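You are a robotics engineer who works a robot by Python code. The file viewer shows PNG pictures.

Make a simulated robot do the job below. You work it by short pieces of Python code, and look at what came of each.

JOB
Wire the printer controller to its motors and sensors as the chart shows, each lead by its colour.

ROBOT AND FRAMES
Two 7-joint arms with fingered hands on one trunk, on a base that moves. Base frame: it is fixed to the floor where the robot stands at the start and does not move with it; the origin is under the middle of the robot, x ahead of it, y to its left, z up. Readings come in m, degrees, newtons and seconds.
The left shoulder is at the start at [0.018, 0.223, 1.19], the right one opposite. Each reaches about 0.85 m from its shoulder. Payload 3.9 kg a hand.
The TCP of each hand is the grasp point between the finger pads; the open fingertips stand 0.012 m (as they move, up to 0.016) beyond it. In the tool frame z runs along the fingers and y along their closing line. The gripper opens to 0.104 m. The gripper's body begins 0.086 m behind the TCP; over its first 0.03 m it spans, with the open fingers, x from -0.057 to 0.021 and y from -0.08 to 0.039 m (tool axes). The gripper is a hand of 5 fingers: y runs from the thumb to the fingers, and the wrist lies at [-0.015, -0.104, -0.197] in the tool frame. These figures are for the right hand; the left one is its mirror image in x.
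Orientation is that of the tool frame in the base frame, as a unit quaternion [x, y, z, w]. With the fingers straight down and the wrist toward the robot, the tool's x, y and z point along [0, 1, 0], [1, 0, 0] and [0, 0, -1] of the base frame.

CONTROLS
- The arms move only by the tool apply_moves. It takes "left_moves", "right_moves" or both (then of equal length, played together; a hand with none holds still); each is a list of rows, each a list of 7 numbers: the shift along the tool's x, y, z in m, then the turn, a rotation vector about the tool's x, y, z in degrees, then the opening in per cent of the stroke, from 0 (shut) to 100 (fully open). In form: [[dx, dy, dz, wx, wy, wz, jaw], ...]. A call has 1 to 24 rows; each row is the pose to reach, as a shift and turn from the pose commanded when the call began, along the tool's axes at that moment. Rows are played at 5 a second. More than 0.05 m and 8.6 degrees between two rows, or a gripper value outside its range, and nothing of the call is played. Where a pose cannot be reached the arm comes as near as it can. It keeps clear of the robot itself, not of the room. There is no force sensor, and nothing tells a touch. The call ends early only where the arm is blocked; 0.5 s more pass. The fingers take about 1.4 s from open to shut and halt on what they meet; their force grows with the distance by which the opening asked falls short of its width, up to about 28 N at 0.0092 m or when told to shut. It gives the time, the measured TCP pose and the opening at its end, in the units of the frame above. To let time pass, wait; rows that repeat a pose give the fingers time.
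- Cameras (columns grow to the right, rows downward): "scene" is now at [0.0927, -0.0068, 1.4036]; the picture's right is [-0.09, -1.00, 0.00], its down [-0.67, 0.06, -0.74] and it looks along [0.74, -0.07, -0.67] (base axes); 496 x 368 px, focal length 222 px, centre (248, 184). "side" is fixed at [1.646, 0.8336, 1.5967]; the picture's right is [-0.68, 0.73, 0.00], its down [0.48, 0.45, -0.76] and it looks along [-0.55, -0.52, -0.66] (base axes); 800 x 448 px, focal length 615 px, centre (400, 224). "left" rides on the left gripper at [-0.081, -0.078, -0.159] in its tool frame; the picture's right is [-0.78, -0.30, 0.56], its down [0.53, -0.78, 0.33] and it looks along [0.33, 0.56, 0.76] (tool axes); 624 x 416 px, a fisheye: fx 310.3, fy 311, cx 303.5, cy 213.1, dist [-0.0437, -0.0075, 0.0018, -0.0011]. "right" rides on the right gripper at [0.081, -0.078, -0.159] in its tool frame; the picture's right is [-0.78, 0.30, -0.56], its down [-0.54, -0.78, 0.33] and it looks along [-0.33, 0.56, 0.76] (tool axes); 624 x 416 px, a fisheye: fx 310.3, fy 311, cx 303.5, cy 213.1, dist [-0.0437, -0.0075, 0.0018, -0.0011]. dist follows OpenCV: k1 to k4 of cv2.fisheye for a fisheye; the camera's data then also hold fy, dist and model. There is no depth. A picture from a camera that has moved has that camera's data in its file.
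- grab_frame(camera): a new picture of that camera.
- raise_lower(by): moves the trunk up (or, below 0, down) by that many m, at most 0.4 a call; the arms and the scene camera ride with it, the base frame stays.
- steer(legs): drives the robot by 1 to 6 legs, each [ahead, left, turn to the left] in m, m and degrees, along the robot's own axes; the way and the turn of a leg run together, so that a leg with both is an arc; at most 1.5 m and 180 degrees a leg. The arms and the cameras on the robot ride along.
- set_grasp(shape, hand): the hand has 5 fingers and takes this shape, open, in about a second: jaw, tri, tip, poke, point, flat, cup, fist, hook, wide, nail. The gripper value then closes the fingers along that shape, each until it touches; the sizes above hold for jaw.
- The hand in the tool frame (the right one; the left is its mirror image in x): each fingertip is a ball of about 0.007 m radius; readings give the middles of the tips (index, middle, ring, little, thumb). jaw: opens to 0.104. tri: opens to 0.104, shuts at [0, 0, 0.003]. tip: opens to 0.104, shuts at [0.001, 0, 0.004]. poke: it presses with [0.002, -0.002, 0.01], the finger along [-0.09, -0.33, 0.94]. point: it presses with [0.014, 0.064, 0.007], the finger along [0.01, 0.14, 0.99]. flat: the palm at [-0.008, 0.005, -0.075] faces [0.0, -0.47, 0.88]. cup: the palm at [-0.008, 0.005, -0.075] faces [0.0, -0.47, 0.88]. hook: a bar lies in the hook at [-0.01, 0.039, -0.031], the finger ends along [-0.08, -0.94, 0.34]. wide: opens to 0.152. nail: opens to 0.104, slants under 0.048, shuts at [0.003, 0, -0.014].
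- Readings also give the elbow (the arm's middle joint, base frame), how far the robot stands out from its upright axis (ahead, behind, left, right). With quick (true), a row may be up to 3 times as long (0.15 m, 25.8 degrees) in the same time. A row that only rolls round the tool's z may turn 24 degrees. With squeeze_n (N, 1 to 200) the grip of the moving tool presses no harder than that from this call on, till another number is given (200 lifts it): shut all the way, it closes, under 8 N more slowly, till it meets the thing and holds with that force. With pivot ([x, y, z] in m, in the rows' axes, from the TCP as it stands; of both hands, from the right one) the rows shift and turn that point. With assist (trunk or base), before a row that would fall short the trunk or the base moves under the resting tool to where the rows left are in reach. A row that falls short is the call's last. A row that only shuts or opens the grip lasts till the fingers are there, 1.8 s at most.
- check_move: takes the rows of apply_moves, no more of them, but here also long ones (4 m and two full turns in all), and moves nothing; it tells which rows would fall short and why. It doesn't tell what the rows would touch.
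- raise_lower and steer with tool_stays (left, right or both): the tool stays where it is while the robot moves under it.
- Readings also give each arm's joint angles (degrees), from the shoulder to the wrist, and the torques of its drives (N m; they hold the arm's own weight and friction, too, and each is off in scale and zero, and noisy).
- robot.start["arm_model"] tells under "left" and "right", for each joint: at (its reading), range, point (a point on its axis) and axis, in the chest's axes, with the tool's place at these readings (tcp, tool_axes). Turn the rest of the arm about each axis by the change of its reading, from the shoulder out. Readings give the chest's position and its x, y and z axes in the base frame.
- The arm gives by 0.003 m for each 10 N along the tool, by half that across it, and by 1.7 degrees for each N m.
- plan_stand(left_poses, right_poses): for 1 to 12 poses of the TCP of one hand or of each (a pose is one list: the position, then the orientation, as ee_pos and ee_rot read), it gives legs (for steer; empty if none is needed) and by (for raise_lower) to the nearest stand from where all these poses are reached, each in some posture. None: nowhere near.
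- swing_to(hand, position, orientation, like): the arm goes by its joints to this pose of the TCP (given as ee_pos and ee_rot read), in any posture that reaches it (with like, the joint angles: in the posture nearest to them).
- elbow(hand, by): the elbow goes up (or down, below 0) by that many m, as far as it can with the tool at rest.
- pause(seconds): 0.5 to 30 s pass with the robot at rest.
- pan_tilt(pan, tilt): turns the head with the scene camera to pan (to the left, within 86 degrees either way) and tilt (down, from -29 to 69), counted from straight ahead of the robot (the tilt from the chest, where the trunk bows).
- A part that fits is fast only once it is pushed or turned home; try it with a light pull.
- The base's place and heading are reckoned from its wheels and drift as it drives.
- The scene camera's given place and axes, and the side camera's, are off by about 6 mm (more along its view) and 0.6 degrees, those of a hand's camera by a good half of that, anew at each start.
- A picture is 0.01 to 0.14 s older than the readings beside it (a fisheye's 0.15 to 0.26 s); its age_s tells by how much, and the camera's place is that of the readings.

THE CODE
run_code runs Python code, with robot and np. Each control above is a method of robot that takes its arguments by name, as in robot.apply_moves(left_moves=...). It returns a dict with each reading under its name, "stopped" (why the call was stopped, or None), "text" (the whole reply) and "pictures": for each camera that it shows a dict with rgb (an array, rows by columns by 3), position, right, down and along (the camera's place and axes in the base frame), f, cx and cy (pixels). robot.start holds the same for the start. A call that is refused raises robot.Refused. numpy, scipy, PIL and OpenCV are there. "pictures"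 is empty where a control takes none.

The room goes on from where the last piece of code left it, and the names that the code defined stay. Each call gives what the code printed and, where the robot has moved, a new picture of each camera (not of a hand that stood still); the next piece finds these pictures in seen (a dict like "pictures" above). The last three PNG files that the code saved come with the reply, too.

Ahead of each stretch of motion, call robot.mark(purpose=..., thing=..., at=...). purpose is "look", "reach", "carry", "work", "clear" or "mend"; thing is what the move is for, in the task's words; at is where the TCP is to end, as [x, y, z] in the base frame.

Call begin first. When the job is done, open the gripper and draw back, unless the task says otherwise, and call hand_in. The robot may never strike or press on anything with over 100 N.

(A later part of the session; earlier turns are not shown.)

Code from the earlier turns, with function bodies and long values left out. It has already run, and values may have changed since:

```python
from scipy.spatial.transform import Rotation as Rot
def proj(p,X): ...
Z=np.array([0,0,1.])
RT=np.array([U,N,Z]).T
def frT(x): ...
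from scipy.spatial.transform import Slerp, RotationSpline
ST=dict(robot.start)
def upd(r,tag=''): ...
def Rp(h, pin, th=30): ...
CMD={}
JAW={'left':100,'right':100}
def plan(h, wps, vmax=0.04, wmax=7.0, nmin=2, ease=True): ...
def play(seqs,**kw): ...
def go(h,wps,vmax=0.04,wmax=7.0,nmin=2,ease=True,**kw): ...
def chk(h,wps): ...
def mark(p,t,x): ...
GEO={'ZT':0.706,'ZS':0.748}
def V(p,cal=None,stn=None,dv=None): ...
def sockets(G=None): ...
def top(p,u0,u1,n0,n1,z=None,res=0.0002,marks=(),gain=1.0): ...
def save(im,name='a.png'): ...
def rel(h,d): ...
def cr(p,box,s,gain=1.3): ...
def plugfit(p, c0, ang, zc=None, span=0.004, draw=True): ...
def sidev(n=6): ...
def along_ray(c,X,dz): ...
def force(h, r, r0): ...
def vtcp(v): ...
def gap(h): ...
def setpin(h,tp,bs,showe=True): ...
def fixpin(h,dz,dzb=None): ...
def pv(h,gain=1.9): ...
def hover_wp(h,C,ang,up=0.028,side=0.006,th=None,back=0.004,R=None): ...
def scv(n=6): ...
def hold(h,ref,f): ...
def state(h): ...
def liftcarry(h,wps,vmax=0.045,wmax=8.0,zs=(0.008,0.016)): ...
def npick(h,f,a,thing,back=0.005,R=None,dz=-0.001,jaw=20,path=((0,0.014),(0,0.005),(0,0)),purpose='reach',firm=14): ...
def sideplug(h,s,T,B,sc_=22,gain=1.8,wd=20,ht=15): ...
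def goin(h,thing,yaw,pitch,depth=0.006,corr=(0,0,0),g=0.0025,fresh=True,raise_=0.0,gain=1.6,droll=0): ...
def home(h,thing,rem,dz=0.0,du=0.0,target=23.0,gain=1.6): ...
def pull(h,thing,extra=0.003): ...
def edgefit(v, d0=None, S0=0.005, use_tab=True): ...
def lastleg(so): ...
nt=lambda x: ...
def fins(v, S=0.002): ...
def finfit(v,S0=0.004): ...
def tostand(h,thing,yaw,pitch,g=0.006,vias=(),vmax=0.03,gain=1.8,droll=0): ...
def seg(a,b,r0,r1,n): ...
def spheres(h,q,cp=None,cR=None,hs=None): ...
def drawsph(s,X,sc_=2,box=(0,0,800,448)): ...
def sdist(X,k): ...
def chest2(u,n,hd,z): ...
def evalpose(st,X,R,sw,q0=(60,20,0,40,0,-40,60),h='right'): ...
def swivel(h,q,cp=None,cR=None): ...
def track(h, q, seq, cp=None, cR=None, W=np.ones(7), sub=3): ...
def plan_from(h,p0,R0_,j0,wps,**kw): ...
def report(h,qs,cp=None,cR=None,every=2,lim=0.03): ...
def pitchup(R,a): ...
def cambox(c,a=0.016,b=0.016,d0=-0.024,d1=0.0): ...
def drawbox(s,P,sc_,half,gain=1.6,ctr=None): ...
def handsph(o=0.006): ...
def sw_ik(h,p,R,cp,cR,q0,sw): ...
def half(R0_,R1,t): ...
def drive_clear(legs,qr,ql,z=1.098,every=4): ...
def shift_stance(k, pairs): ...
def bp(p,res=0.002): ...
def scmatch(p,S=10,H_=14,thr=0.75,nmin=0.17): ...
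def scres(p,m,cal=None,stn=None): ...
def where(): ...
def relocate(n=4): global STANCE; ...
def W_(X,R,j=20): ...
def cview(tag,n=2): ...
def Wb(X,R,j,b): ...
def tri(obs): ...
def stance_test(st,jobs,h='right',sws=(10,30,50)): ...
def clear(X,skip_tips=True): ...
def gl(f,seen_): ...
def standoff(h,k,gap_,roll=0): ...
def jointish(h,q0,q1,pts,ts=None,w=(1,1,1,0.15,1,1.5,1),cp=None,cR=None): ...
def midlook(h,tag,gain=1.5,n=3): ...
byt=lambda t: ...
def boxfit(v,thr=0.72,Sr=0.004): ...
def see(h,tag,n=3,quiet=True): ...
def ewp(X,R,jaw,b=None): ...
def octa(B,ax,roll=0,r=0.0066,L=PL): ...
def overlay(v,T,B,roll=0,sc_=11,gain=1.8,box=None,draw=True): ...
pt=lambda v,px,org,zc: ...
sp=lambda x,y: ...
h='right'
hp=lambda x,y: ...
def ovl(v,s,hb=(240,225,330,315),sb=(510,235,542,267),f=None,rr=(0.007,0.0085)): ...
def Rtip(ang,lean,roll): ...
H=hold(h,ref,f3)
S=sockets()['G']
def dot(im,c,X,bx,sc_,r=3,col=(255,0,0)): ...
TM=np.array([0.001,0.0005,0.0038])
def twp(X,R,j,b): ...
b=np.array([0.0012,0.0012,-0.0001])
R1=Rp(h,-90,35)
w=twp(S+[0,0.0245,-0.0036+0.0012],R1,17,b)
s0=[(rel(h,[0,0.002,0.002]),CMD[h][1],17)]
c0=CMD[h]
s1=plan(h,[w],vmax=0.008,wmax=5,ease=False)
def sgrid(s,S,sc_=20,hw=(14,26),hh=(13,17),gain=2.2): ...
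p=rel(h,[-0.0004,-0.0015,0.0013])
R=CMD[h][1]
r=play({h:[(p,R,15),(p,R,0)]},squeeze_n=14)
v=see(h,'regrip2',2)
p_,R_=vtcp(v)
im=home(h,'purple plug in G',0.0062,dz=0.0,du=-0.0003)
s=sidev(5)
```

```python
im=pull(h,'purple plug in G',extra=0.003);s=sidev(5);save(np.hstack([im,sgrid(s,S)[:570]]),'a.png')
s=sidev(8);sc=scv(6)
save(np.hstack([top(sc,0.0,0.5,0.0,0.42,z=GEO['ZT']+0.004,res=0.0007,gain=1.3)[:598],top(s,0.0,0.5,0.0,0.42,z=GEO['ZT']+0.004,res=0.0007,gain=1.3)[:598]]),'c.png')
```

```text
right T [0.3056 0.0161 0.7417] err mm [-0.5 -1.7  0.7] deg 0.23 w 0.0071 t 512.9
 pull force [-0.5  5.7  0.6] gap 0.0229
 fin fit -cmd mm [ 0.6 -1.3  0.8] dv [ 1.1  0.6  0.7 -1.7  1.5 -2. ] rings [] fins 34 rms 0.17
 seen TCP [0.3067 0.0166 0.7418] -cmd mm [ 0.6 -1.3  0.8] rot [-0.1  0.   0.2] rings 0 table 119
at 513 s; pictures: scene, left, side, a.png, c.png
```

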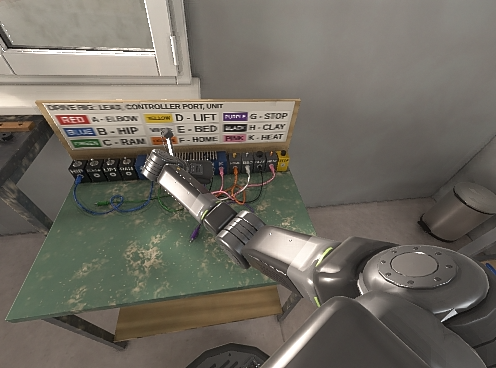

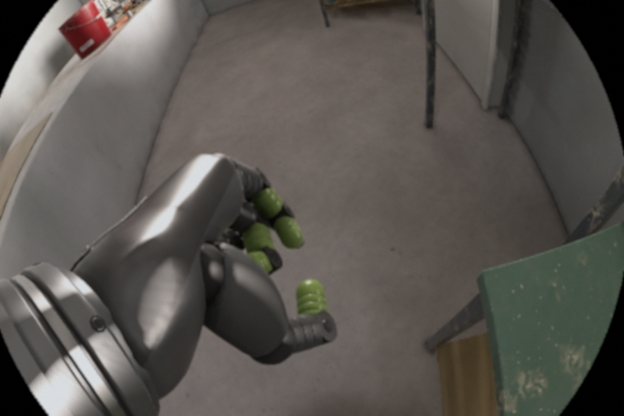

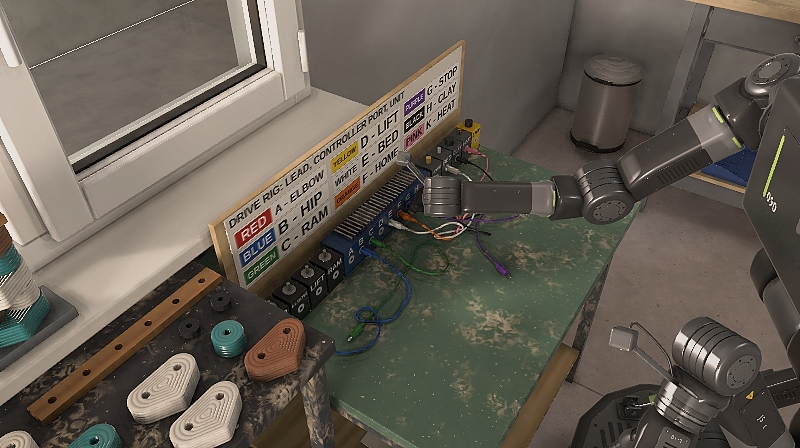

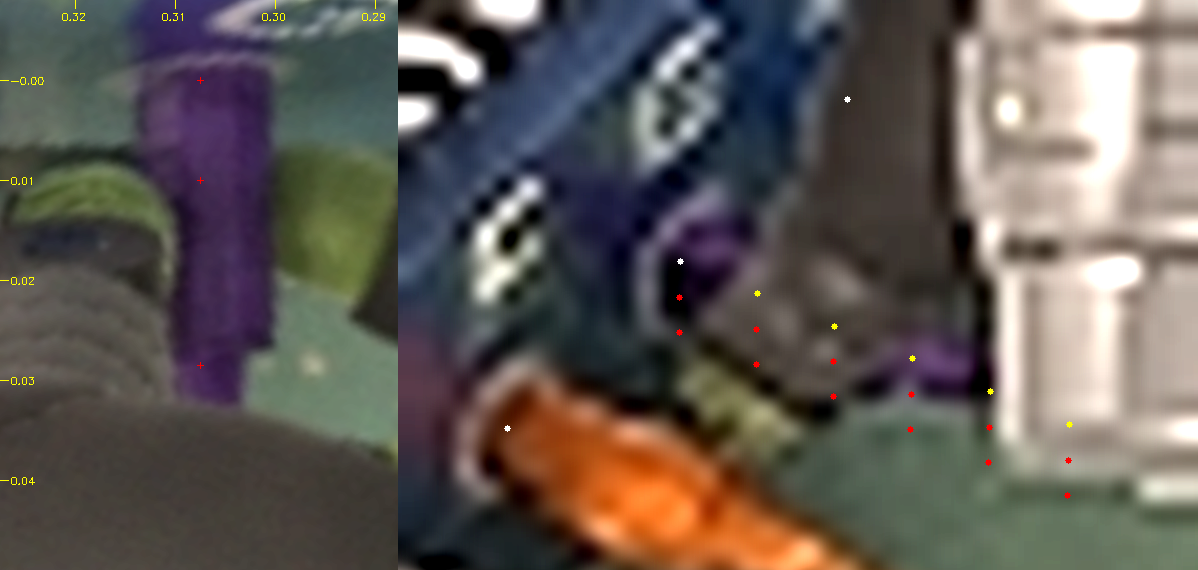

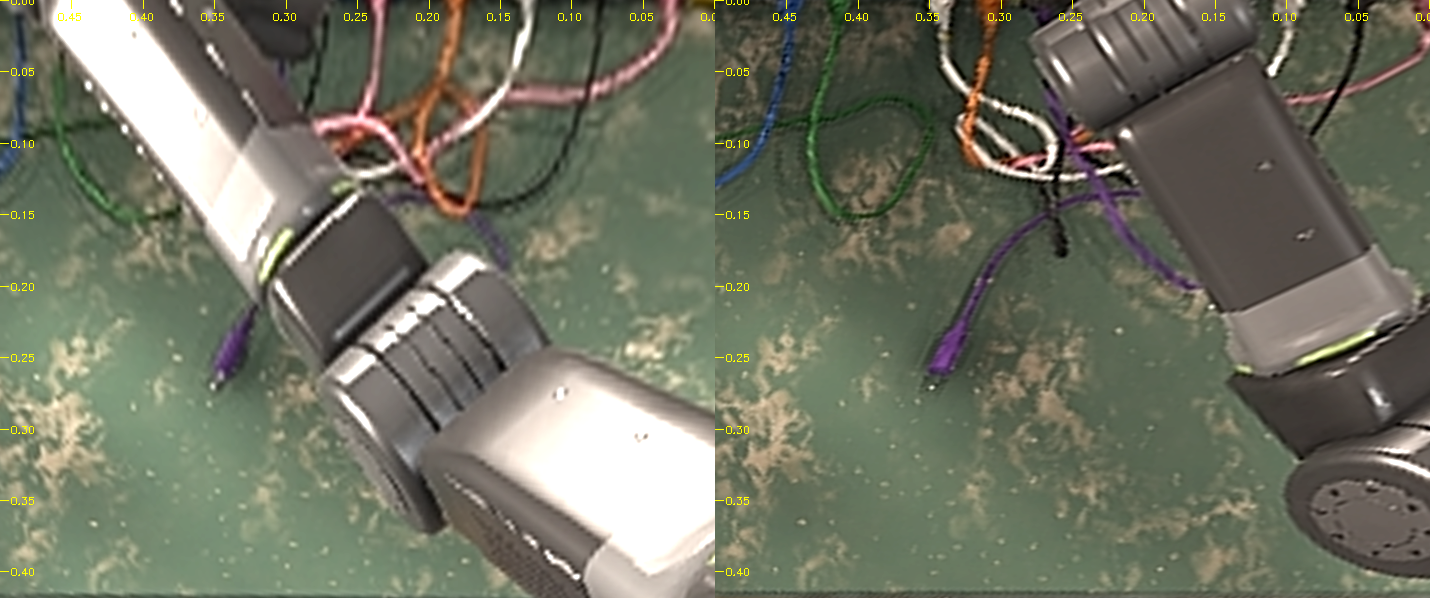

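```python
f=plugfit(sc,(0.340,0.251),62);fs=plugfit(s,(0.339,0.249),62);save(np.hstack([f[2],fs[2]]),'a.png')
C=(f[0]+fs[0])/2;ang=(f[1]+fs[1])/2
wA=[(rel(h,[0,0.010,0.026]),CMD[h][1],18),(frT([0.315,0.075,0.815]),Rp(h,-75,31),24)]
hv=hover_wp(h,C,ang);wB=[(frT([0.33,0.16,0.825]),Rp(h,-5,28),45),(hv[0]+Z*0.03,Rp(h,ang-8,28),24),hv]
seq=plan(h,wA+wB,vmax=0.045,wmax=8);qs=track(h,ST['right_joint angles'],seq);report(h,qs,every=4);chk(h,wA+wB)
```

```text
plug [0.3385 0.2478 0.7048] pin 63.4 score 0.63
 plug [0.3397 0.2478 0.7048] pin 66.8 score 0.61
  0 [0.31 0.02 0.76] [50, 0, -15, 58, -39, -100, 134] sw 11 el [0.21 0.38 0.88] {'boxes': (0.021, 'idx')}
  4 [0.32 0.09 0.82] [39, 6, -19, 95, -31, -108, 105] sw 16 el [0.16 0.4  0.83] {}
  8 [0.32 0.13 0.82] [31, 15, -18, 112, -11, -99, 84] sw 22 el [0.09 0.42 0.82] {}
  12 [0.33 0.16 0.82] [25, 26, -13, 118, 16, -86, 64] sw 30 el [0.03 0.42 0.82] {}
  16 [0.33 0.22 0.8 ] [20, 35, -11, 117, 44, -74, 38] sw 39 el [-0.03  0.43  0.84] {}
  20 [0.33 0.25 0.75] [23, 37, -17, 103, 70, -70, 1] sw 45 el [-0.03  0.41  0.85] {}
  22 [0.33 0.25 0.72] [25, 36, -20, 95, 74, -71, -11] sw 45 el [-0.02  0.41  0.85] {}
every row is in reach
at 513 s; pictures: scene, side, a.png
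```

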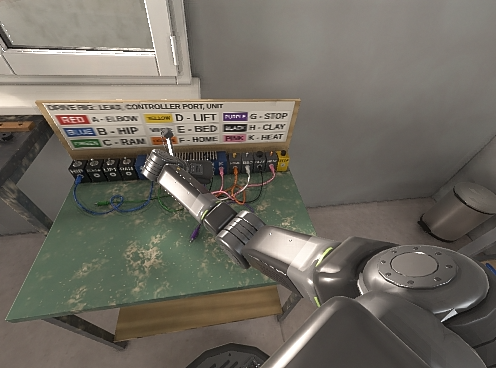

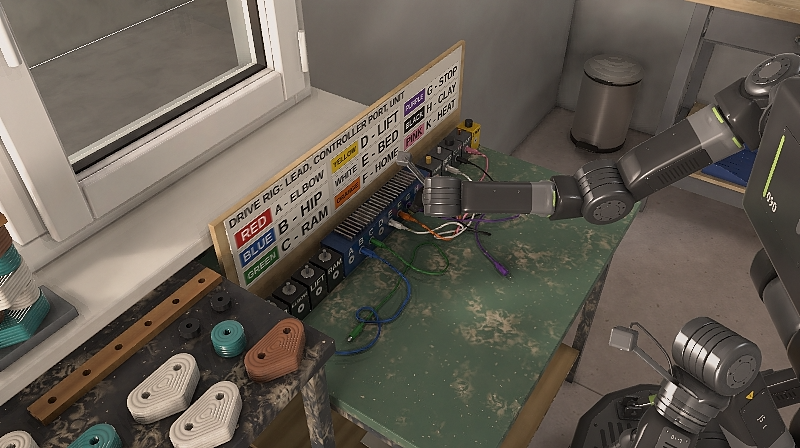

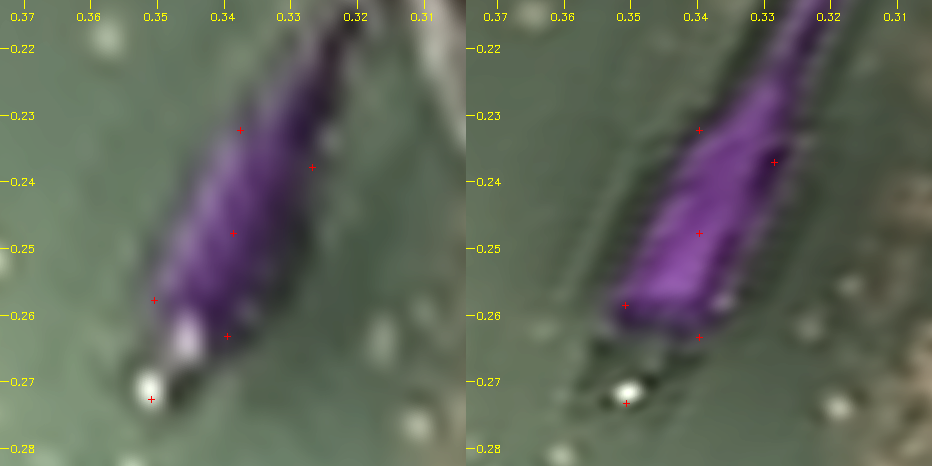

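```python
R=CMD[h][1];mark('clear','purple plug in G',wA[1][0])
s0=[(rel(h,[0,-0.002,0]),R,16)];c0=CMD[h];CMD[h]=s0[0][:2];JAW[h]=16
wA=[(rel(h,[0,0.010,0.026]),R,17),(frT([0.315,0.075,0.815]),Rp(h,-75,31),40)];s1=plan(h,wA,vmax=0.03,wmax=8);CMD[h]=c0
r=play({h:s0+s1})
mark('reach','second purple plug',hv[0]);upd(robot.set_grasp(shape='nail',hand=h));JAW[h]=100;print(ST['right_shape'],ST['right_gripper_width'])
go(h,wB,vmax=0.045,wmax=8)
a=see(h,'hover',2);f2=plugfit(a,C[:2],ang);save(f2[2],'a.png')
```

```text
right T [0.3145 0.0766 0.8154] err mm [-0.5  1.6  0.4] deg 0.21 w 0.0399 t 514.7
nail 0.0985
 right T [0.3327 0.25   0.7199] err mm [-0.8  0.9  0.3] deg 0.18 w 0.0234 t 520.7
 seen TCP [0.3334 0.2492 0.7207] -cmd mm [-0.2  0.1  1.1] rot [0.  0.1 0.2] rings 5 table 199
 plug [0.3403 0.2478 0.7048] pin 66.3 score 0.55
at 521 s; pictures: scene, right, side, a.png
```

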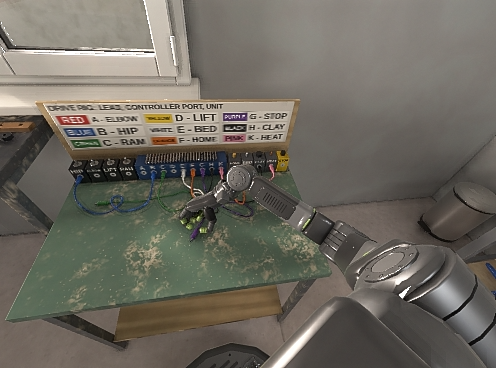

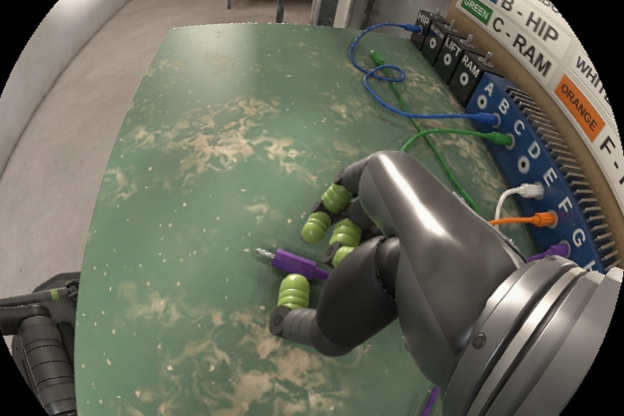

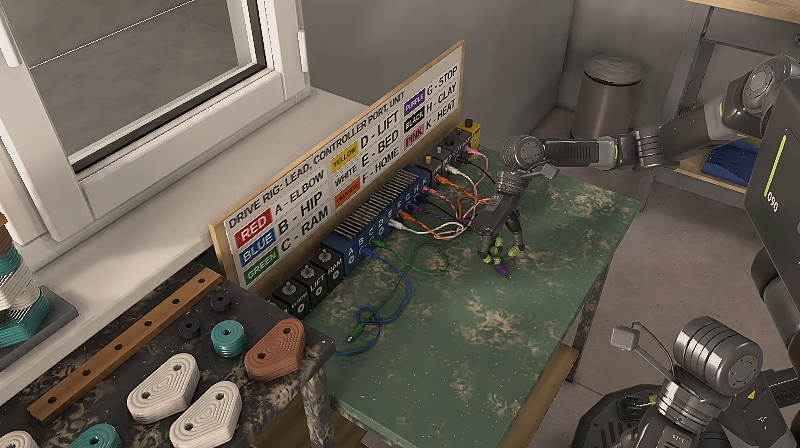

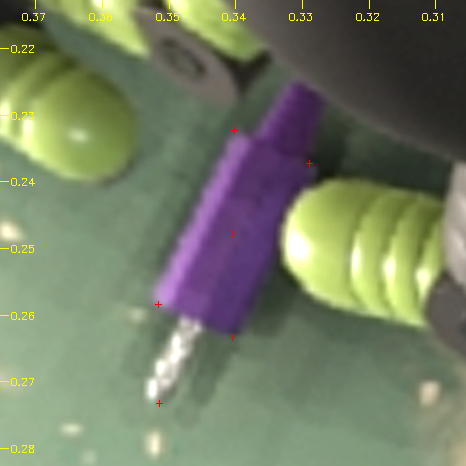

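```python
f2=(f2[0]+[0.0002,-0.0003,0],64.3,None)
ref=npick(h,f2,a,'second purple plug',dz=-0.0012,jaw=20);f3=plugfit(ref,f2[0][:2],f2[1]);save(f3[2],'a.png')
H=hold(h,ref,f3);H['k']='STOP'
s=sidev(6);save(top(s,-0.05,0.45,0.0,0.35,z=GEO['ZT']+0.02,res=0.0005,gain=1.4),'b.png')
```

```text
right T [0.3412 0.2476 0.6935] err mm [0.7 1.4 2.9] deg 0.42 w 0.0204 t 521.7
 table force [ 0.4  0.6 -5.1]
 right T [0.3403 0.247  0.6937] err mm [-0.2  0.8  3.1] deg 0.42 w 0.012 t 522.5
 gap 0.0265
 right T [0.3408 0.2468 0.693 ] err mm [0.3 0.6 2.4] deg 0.38 w 0.0089 t 523.2
 gap 0.0233 [-0.7  2.1 -2.6]
 seen TCP [0.3418 0.2455 0.6922] -cmd mm [ 1.4 -0.7  1.6] rot [-0.   0.   0.4] rings 5 table 219
 tips z [8.4 9.5] gap 0.0233 [0.005, 0.0102, -0.0144] [0.0039, -0.013, -0.0162]
 plug [0.3414 0.2473 0.7048] pin 66.2 score 0.58
 in tool [ 0.0071 -0.0011 -0.0105] [ 0.8831 -0.0263  0.4685]
 grip 18.9 mm behind the front
at 523 s; pictures: scene, right, side, a.png, b.png
```

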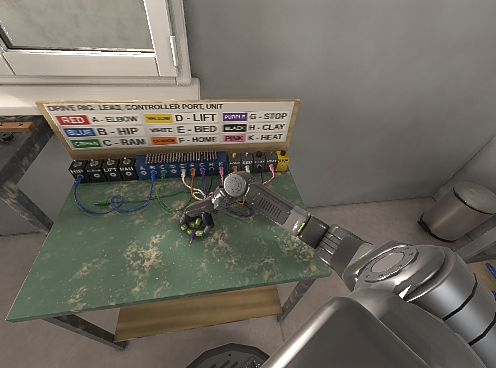

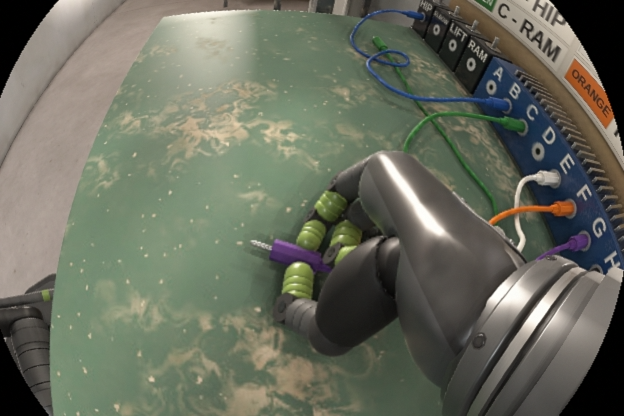

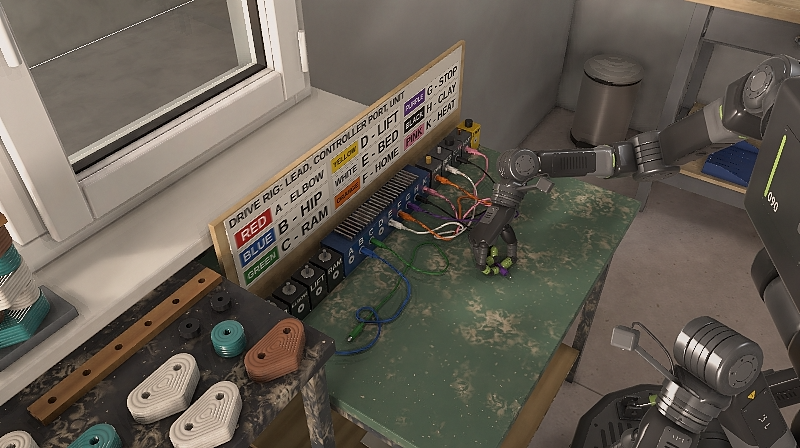

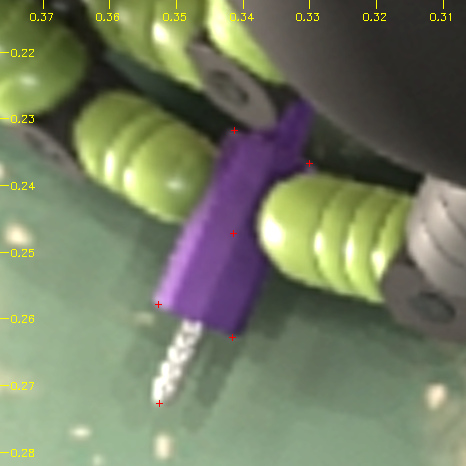

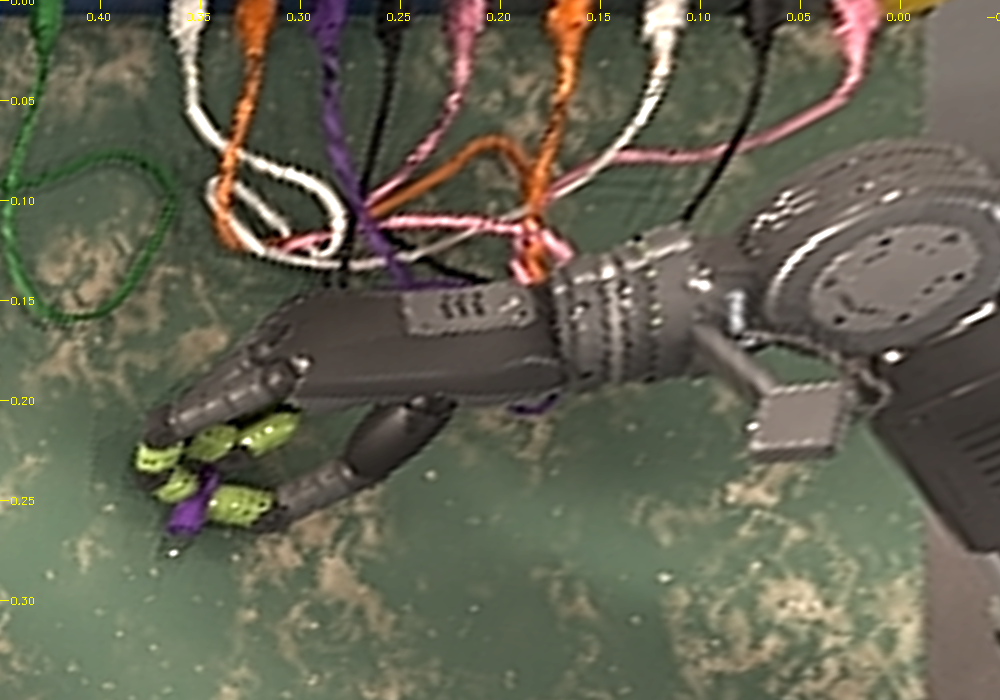

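```python
so=standoff(h,'STOP',0.008,-7)
Rm=Slerp([0,1],Rot.from_matrix([CMD[h][1],so[1]]));print(np.degrees(Rot.from_matrix(RT.T@so[1]@CMD[h][1].T@RT).as_rotvec()))
mid=(so[0]+RT@np.array([0.004,0.05,0.015]),so[1],0)
wps=[(frT([0.325,0.255,0.77]),Rp(h,45,28),0),(frT([0.23,0.25,0.80]),Rp(h,-10,28),0),(frT([0.09,0.20,0.79]),Rp(h,-65,28),0),mid]
seq=liftcarry(h,wps,vmax=0.04,wmax=8);qs=track(h,ST['right_joint angles'],seq);report(h,qs,every=4);print(len(seq))
mark('carry','second purple plug',so[0]);r=play({h:seq});midlook(h,'STOPmid')
```

```text
[   9.5304   -1.9673 -155.5452]
  0 [0.34 0.25 0.7 ] [25, 34, -22, 92, 73, -68, -12] sw 45 el [-0.01  0.41  0.84] {}
  4 [0.33 0.25 0.77] [19, 39, -15, 111, 62, -68, 16] sw 46 el [-0.05  0.43  0.85] {}
  8 [0.28 0.26 0.79] [5, 37, -5, 130, 36, -72, 50] sw 43 el [-0.07  0.48  0.83] {}
  12 [0.22 0.25 0.8 ] [-3, 29, 1, 140, 11, -85, 71] sw 34 el [-0.06  0.54  0.81] {}
  16 [0.15 0.23 0.8 ] [-4, 22, 2, 140, -12, -97, 84] sw 26 el [-0.03  0.56  0.79] {}
  20 [0.06 0.17 0.78] [5, 18, 12, 126, -19, -105, 95] sw 20 el [0.01 0.53 0.79] {}
  24 [0.   0.09 0.74] [18, 19, 18, 100, -21, -98, 104] sw 15 el [0.03 0.46 0.8 ] {}
25
 right T [0.0032 0.0859 0.741 ] err mm [-0.5  0.  -0.4] deg 0.19 w 0.0059 t 530.6
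  dv [-0.9  0.9  1.  -0.5 -3.2 -1.2] tab [3] {'STOP': (0.97, [-0.1, -0.0])}
 box fit -cmd [ 0.7 -0.8 -1.4] -reading [ 1.3 -0.8 -0.9] dv [-0.6  0.3  0.8 -3.4 -3.7  1.4] rings {'STOP': 0.97} edges 12 tab 3 rms 0.55
 seen TCP [0.0045 0.0851 0.7401] -cmd mm [ 0.7 -0.8 -1.4] rot [-0.1 -0.3  0.3] rings 1 table 3
 gap 0.0219 rigid T [0.0041 0.0559 0.7528] 0.3 0.1 cam [0.061 0.09  0.925]
 fingertip shift (tool) mm [-1.6  0.3  1.5]
at 531 s; pictures: scene, right, side, a.png, b.png
```

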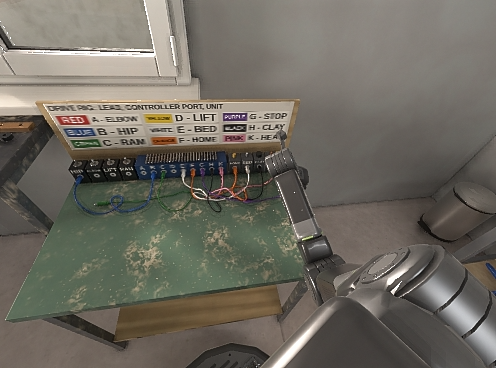

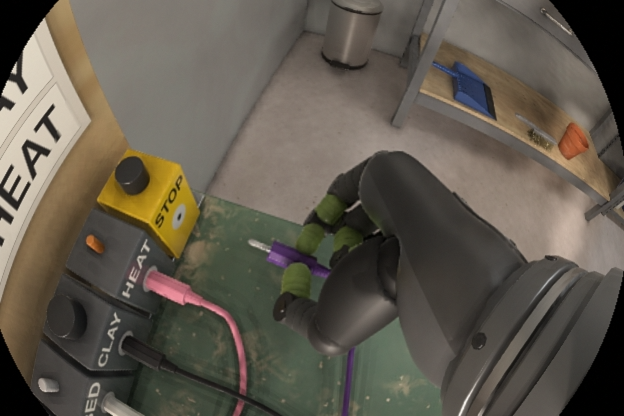

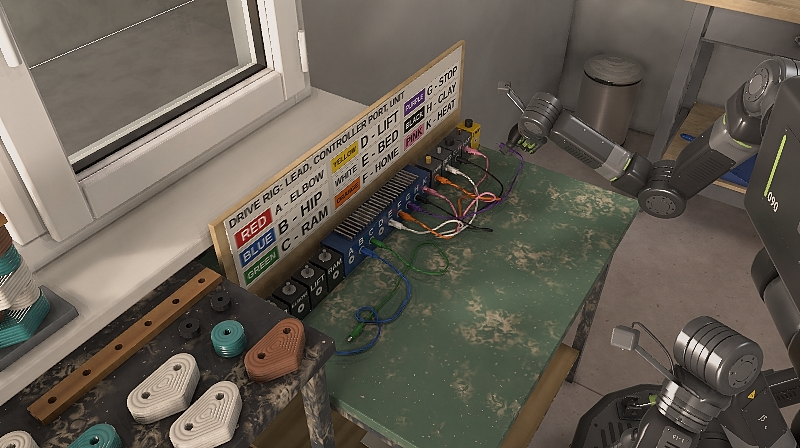

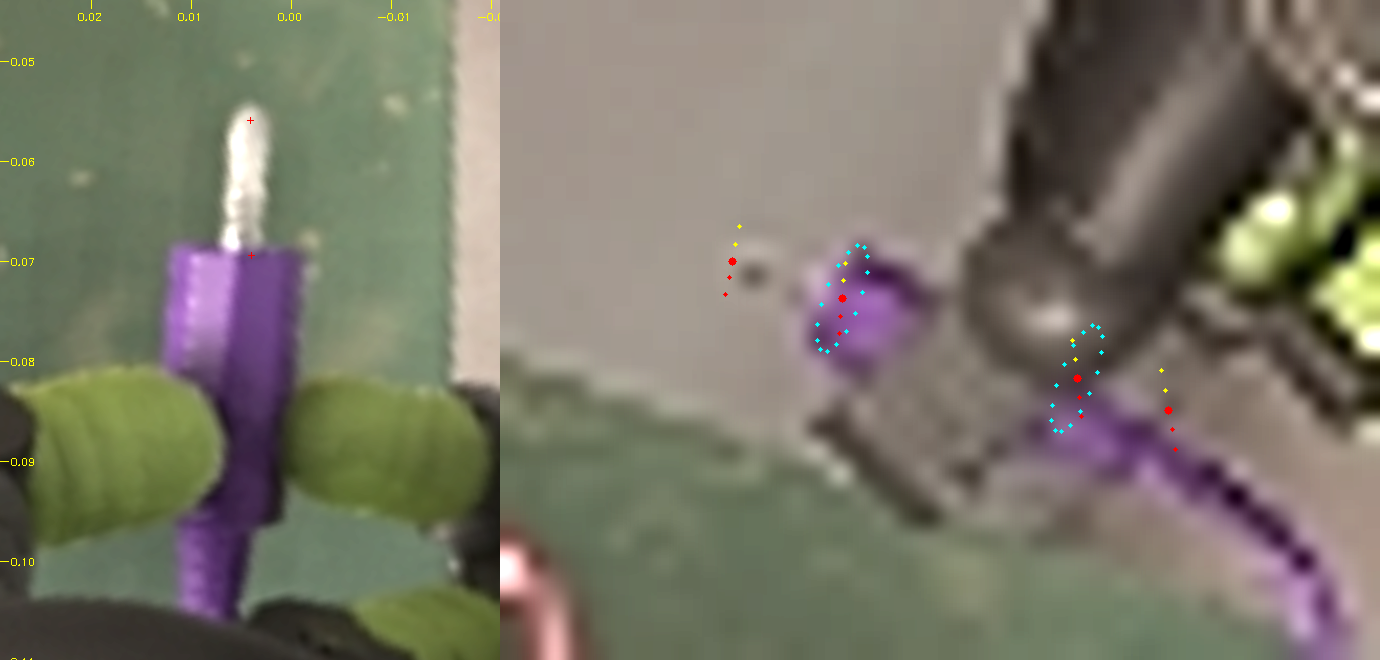

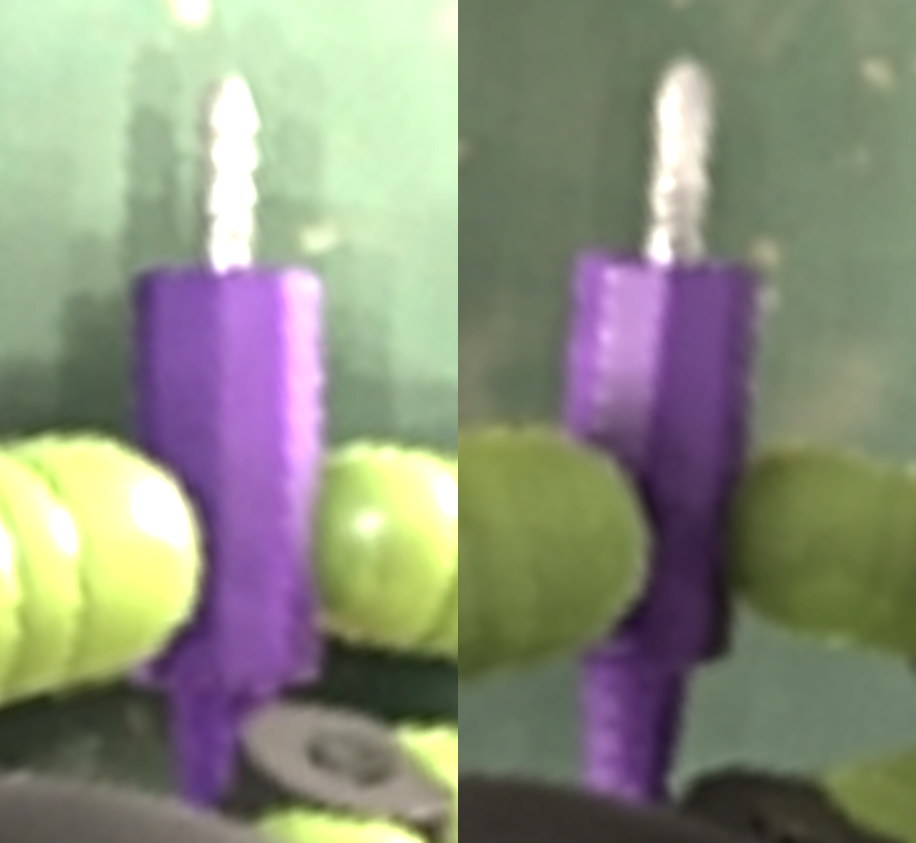

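```python
setpin(h,(249,104),(241,250),showe=False);fixpin(h,1.0,-1.3);print(state(h))
tostand(h,'second purple plug',0,9,g=0.005)
s=sidev(10);T,B,_,_=state(h);save(sideplug(h,s,T,B),'c.png')
```

```text
tip-socket [ 4.5 54.5 15. ]
(array([0.0045, 0.0545, 0.7538]), array([0.0046, 0.0688, 0.7515]), np.float64(-0.20084936283882013), np.float64(9.177402110513322))
 right T [-0.0002  0.0381  0.7318] err mm [ 0.5 -0.   0.4] deg 0.18 w 0.0058 t 531.9
  dv [0. 0. 0. 0. 0. 0.] tab [] {}
 edge fit shift 0.0 0.0 -cmd mm [ 0.8 -0.6 -0.2] dv [-0. -0. -0.  0. -0.  0.] rings [] edges 10 rms 1.05
 box fit -cmd [ 0.8 -0.6 -0.2] -reading [ 0.3 -0.6 -0.7] dv [-0. -0. -0.  0. -0.  0.] rings {} edges 10 tab 0 rms 0.67
 seen TCP [0.     0.0375 0.7311] -cmd mm [ 0.8 -0.6 -0.2] rot [-0.1  0.1  0.1] rings 0 table 0
 gap 0.0219 [0.0028, 0.0098, -0.0127] [0.0028, -0.012, -0.0149] tip-socket [0.1 5.2 1.1] yaw,pitch -0.3 0.2 cam [0.0579 0.0131 0.9136]
at 534 s; pictures: scene, right, side, a.png, b.png, c.png
```

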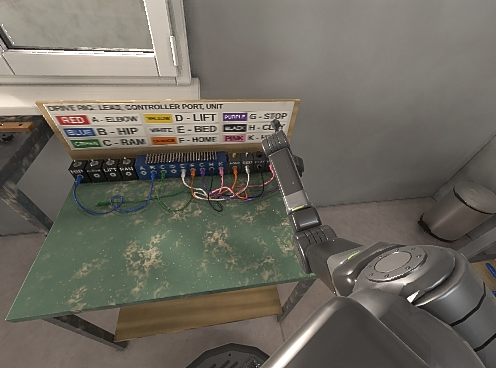

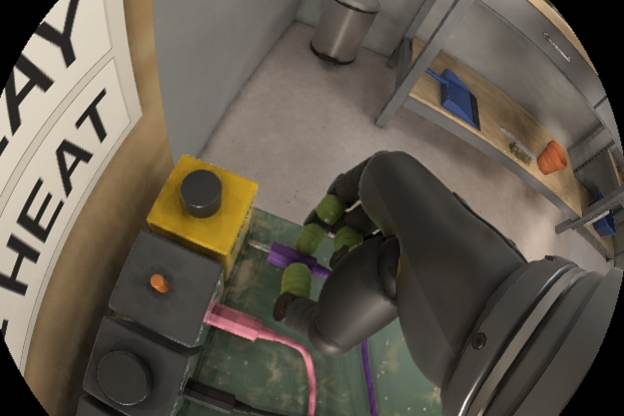

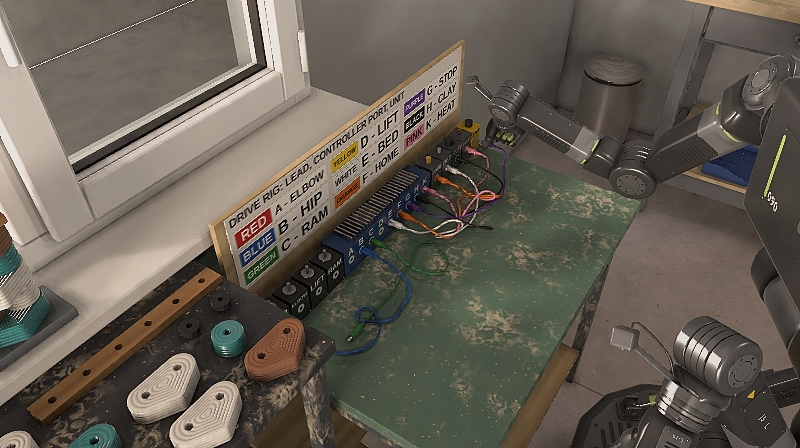

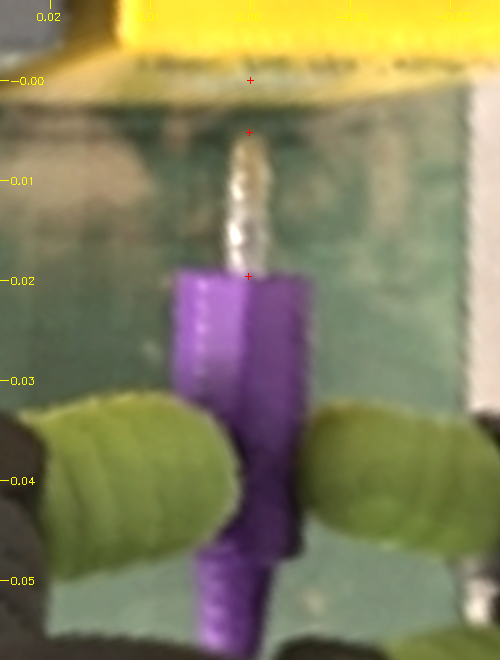

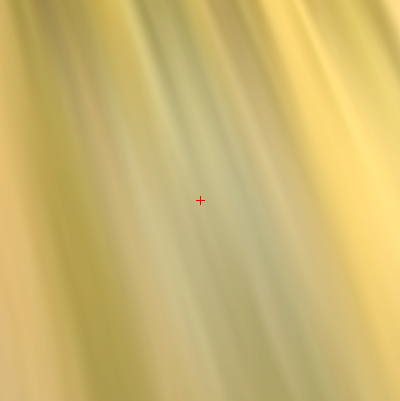

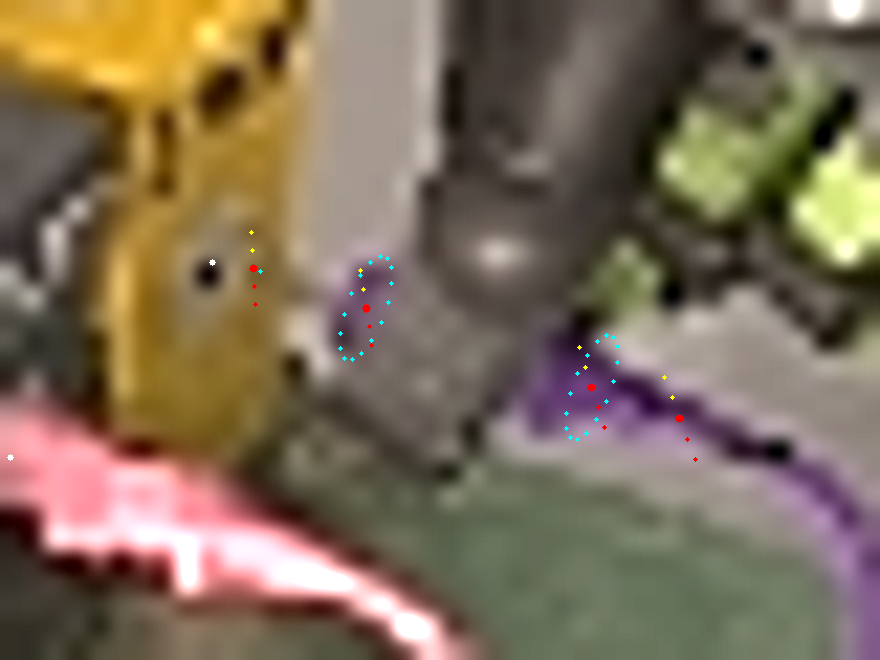

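```python
s=sidev(25);s0_=H['s'];S=sockets()['STOP'];cs=V(s);q=proj(cs,S).round().astype(int);bx=(q[0]-7,q[1]-8,q[0]+25,q[1]+14);sc_=22
A=s['rgb'].astype(float);B0=s0_['rgb'].astype(float)
k=np.median(A[bx[1]-20:bx[1],bx[0]-30:bx[0]].reshape(-1,3)/(B0[bx[1]-20:bx[1],bx[0]-30:bx[0]].reshape(-1,3)+1e-6),0)
rat=np.clip(128*(A+4)/(B0*k+4),0,255).astype(np.uint8)
ims=[cr(s,bx,sc_,1.9).copy(),cr(s0_,bx,sc_,1.9).copy(),cr({'rgb':rat},bx,sc_,1.0).copy()]
c=V(H['v'])
for im in ims:
    dot(im,cs,S,bx,sc_,2,(255,255,255))
for X in(T,B):
    for dz in(-3,0,3): dot(ims[2],cs,along_ray(c,X,dz/1000),bx,sc_,3 if dz==0 else 2,(255,0,0))
save(np.vstack([np.hstack(ims[:2]),np.hstack([ims[2],ims[2]*0])]),'a.png')
# ring centre in the side picture: grey against yellow
g=B0[...,2]/(B0[...,0]+1);sub=g[q[1]-5:q[1]+6,q[0]-4:q[0]+5];print((sub*100).round().astype(int));print(proj(cs,S),q)
w_=np.clip(sub-np.median(sub),0,None);yy,xx=np.mgrid[-5:6,-4:5];print('ring centroid',q[0]+(w_*xx).sum()/w_.sum(),q[1]+(w_*yy).sum()/w_.sum())
```

```text
[[ 0 50  0 25 25 28 22 26 45]
 [ 2 46  0 31 25 22 20 30 47]
 [16 32  0 32 30 36 27 35 50]
 [ 3 32 29 31 48 54 39 38 53]
 [ 7 37 25 39 65 63 41 41 55]
 [24 29 27 57 69 61 40 42 58]
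 [42 21 33 68  0 67 38 43 57]
 [43 17 32 65 65 51 31 41 61]
 [37 19 31 57 59 36 29 44 65]
 [37 20 24 40 32 24 25 46 69]
 [42 19 16 20 21 19 26 42 11]]
[475.1681 139.4352] [475 139]
ring centroid 476.1831919956428 139.55340453603404
at 534 s; pictures: a.png
```

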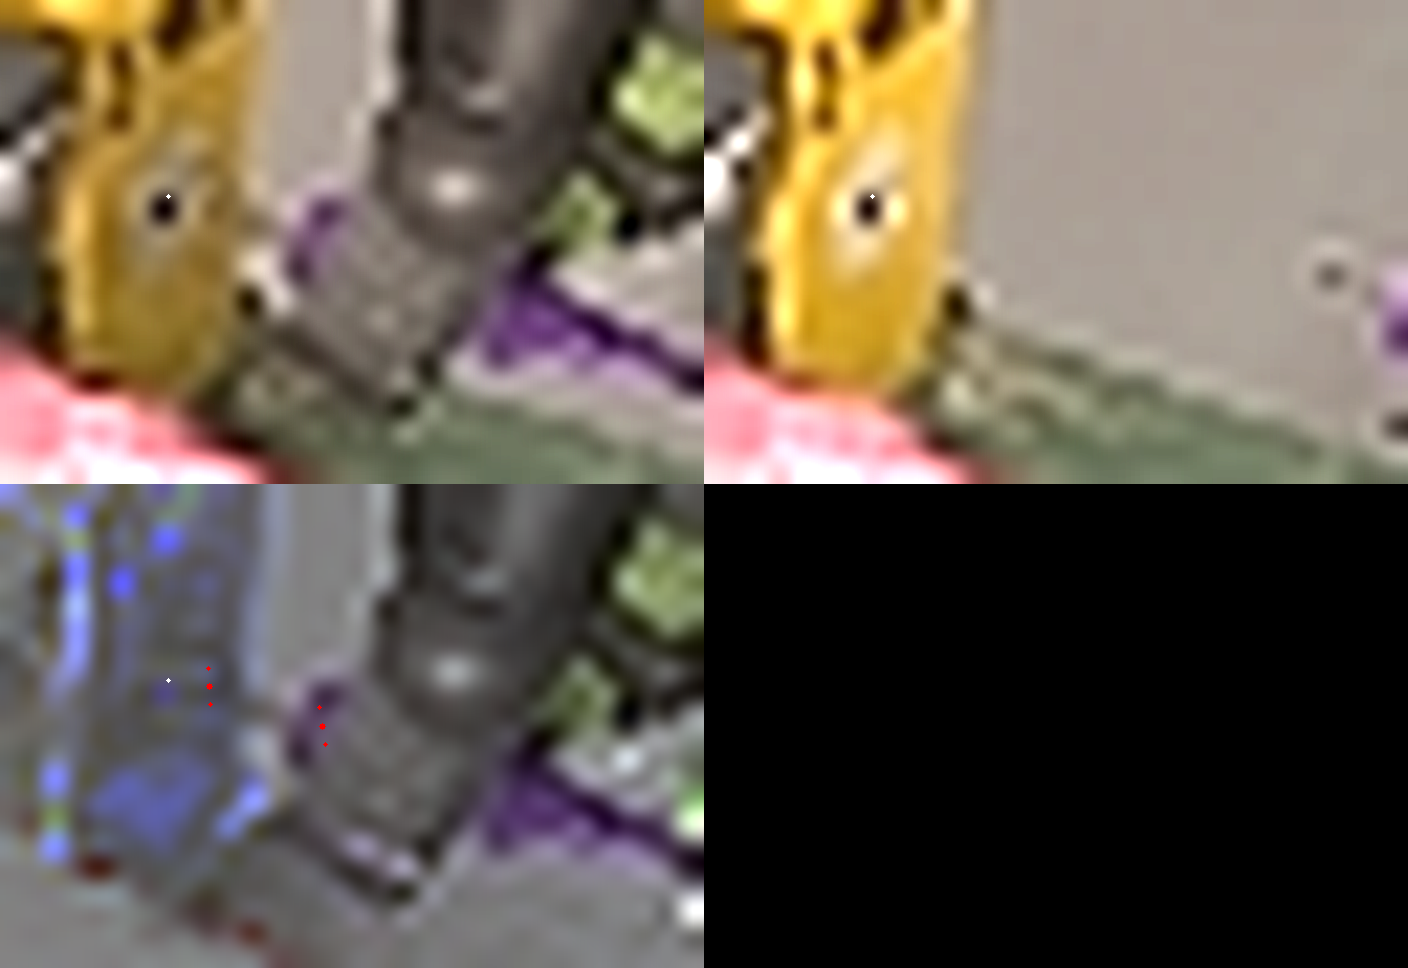

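```python
goin(h,'second purple plug into STOP',0,-1.5,depth=0.005,corr=(0.0004,0,0.0011),fresh=False)
```

```text
tip-socket [0.5 5.2 2.2]
 right T [-0.0001  0.0282  0.7295] err mm [1.2 0.5 1.2] deg 0.3 w 0.0073 t 535.6
 force [-0.3 -2.7 -0.2] gap 0.0227
 edge fit shift -0.5 0.0 -cmd mm [ 0.2 -0.3  1.1] dv [-1.1  2.2  0.5 12.3  0.4 -4. ] rings [] edges 10 rms 0.67
 box fit -cmd [0.5 0.5 2. ] -reading [-0.7 -0.   0.8] dv [-0.  0. -0. -0. -0. -0.] rings {} edges 10 tab 0 rms 1.08
 seen TCP [-0.0008  0.0282  0.7303] -cmd mm [0.5 0.5 2. ] rot [0.2 0.2 0.1] rings 0 table 0
 tip-socket [-0.7 -4.   0.9]
at 536 s; pictures: scene, right, side, a.png
```

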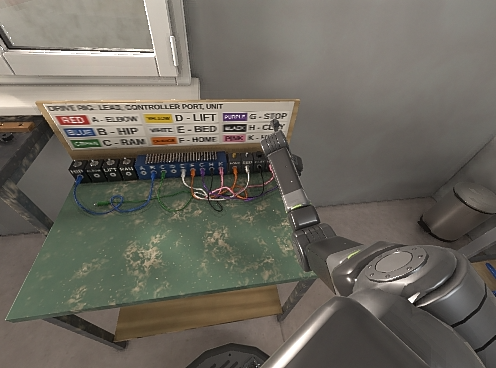

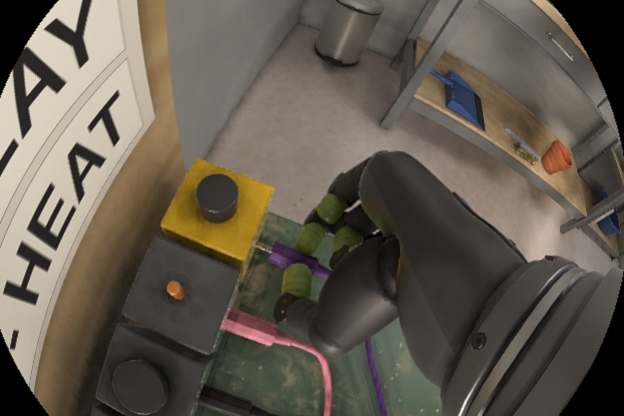

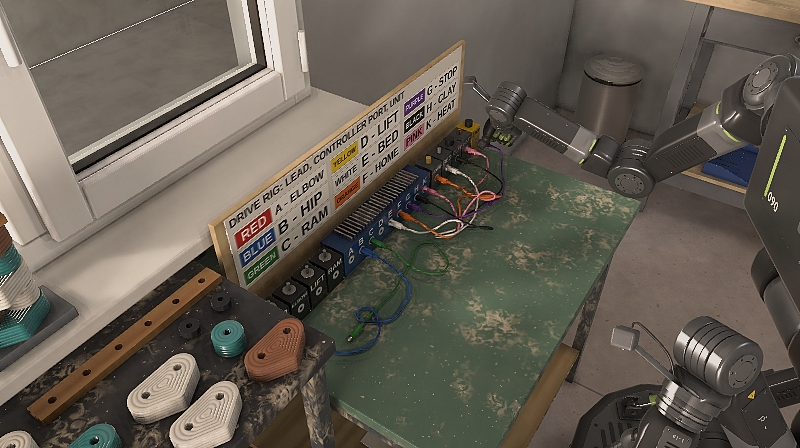

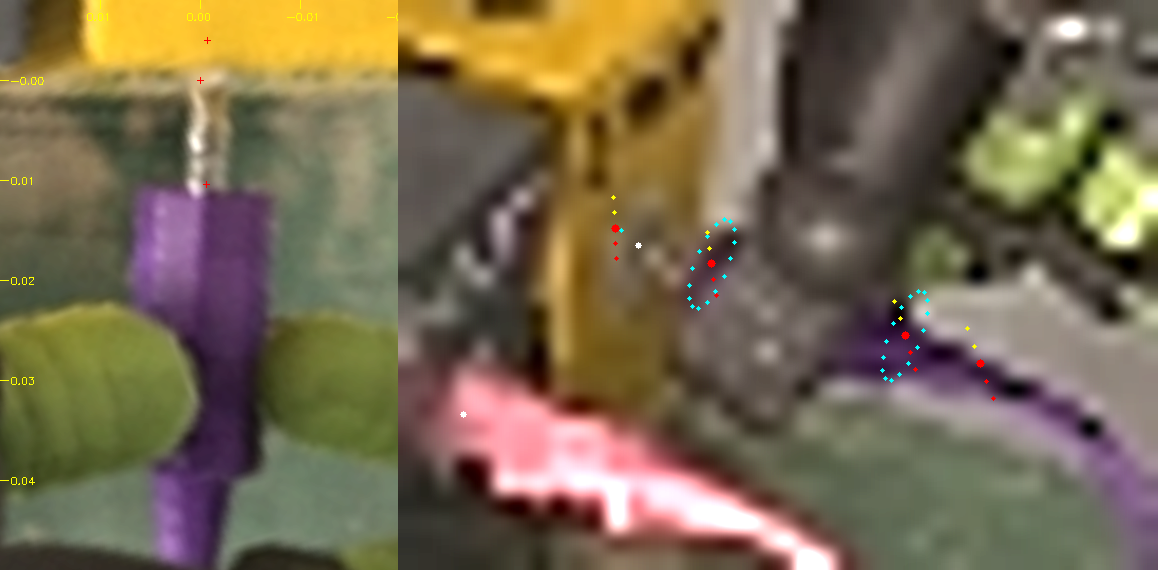

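```python
im=home(h,'purple plug in STOP',0.0108,dz=0.0003,du=0.0008);s=sidev(5);save(np.hstack([im,sgrid(s,S)[:570]]),'a.png');print(ST['right_fingertips'][0],ST['right_fingertips'][4])
```

```text
right T [0.0002 0.0149 0.7295] err mm [0.6 5.5 0.9] deg 0.43 w 0.0067 t 537.1
 force [  0.1 -16.1  -1.5] gap 0.0236
 right T [0.0001 0.0121 0.7292] err mm [0.6 7.7 0.6] deg 0.49 w 0.0068 t 537.7
 force [ -1.2 -23.5  -2. ] gap 0.0229
 edge fit shift 1.5 -1.0 -cmd mm [-0.2  9.1  0.7] dv [ 0.8  0.3 -0.4 11.1  5.2 -2.9] rings [] edges 8 rms 0.52
 box fit -cmd [ 1.8  7.9 -0.5] -reading [ 1.3  0.2 -1. ] dv [ 0.  0. -0.  0.  0.  0.] rings {} edges 4 tab 0 rms 1.4
 seen TCP [0.0013 0.0123 0.7282] -cmd mm [ 1.8  7.9 -0.5] rot [ 0.5  0.1 -0. ] rings 0 table 0
[0.0022, 0.0113, -0.0126] [-0.0009, -0.0111, -0.0162]
at 538 s; pictures: scene, right, side, a.png
```

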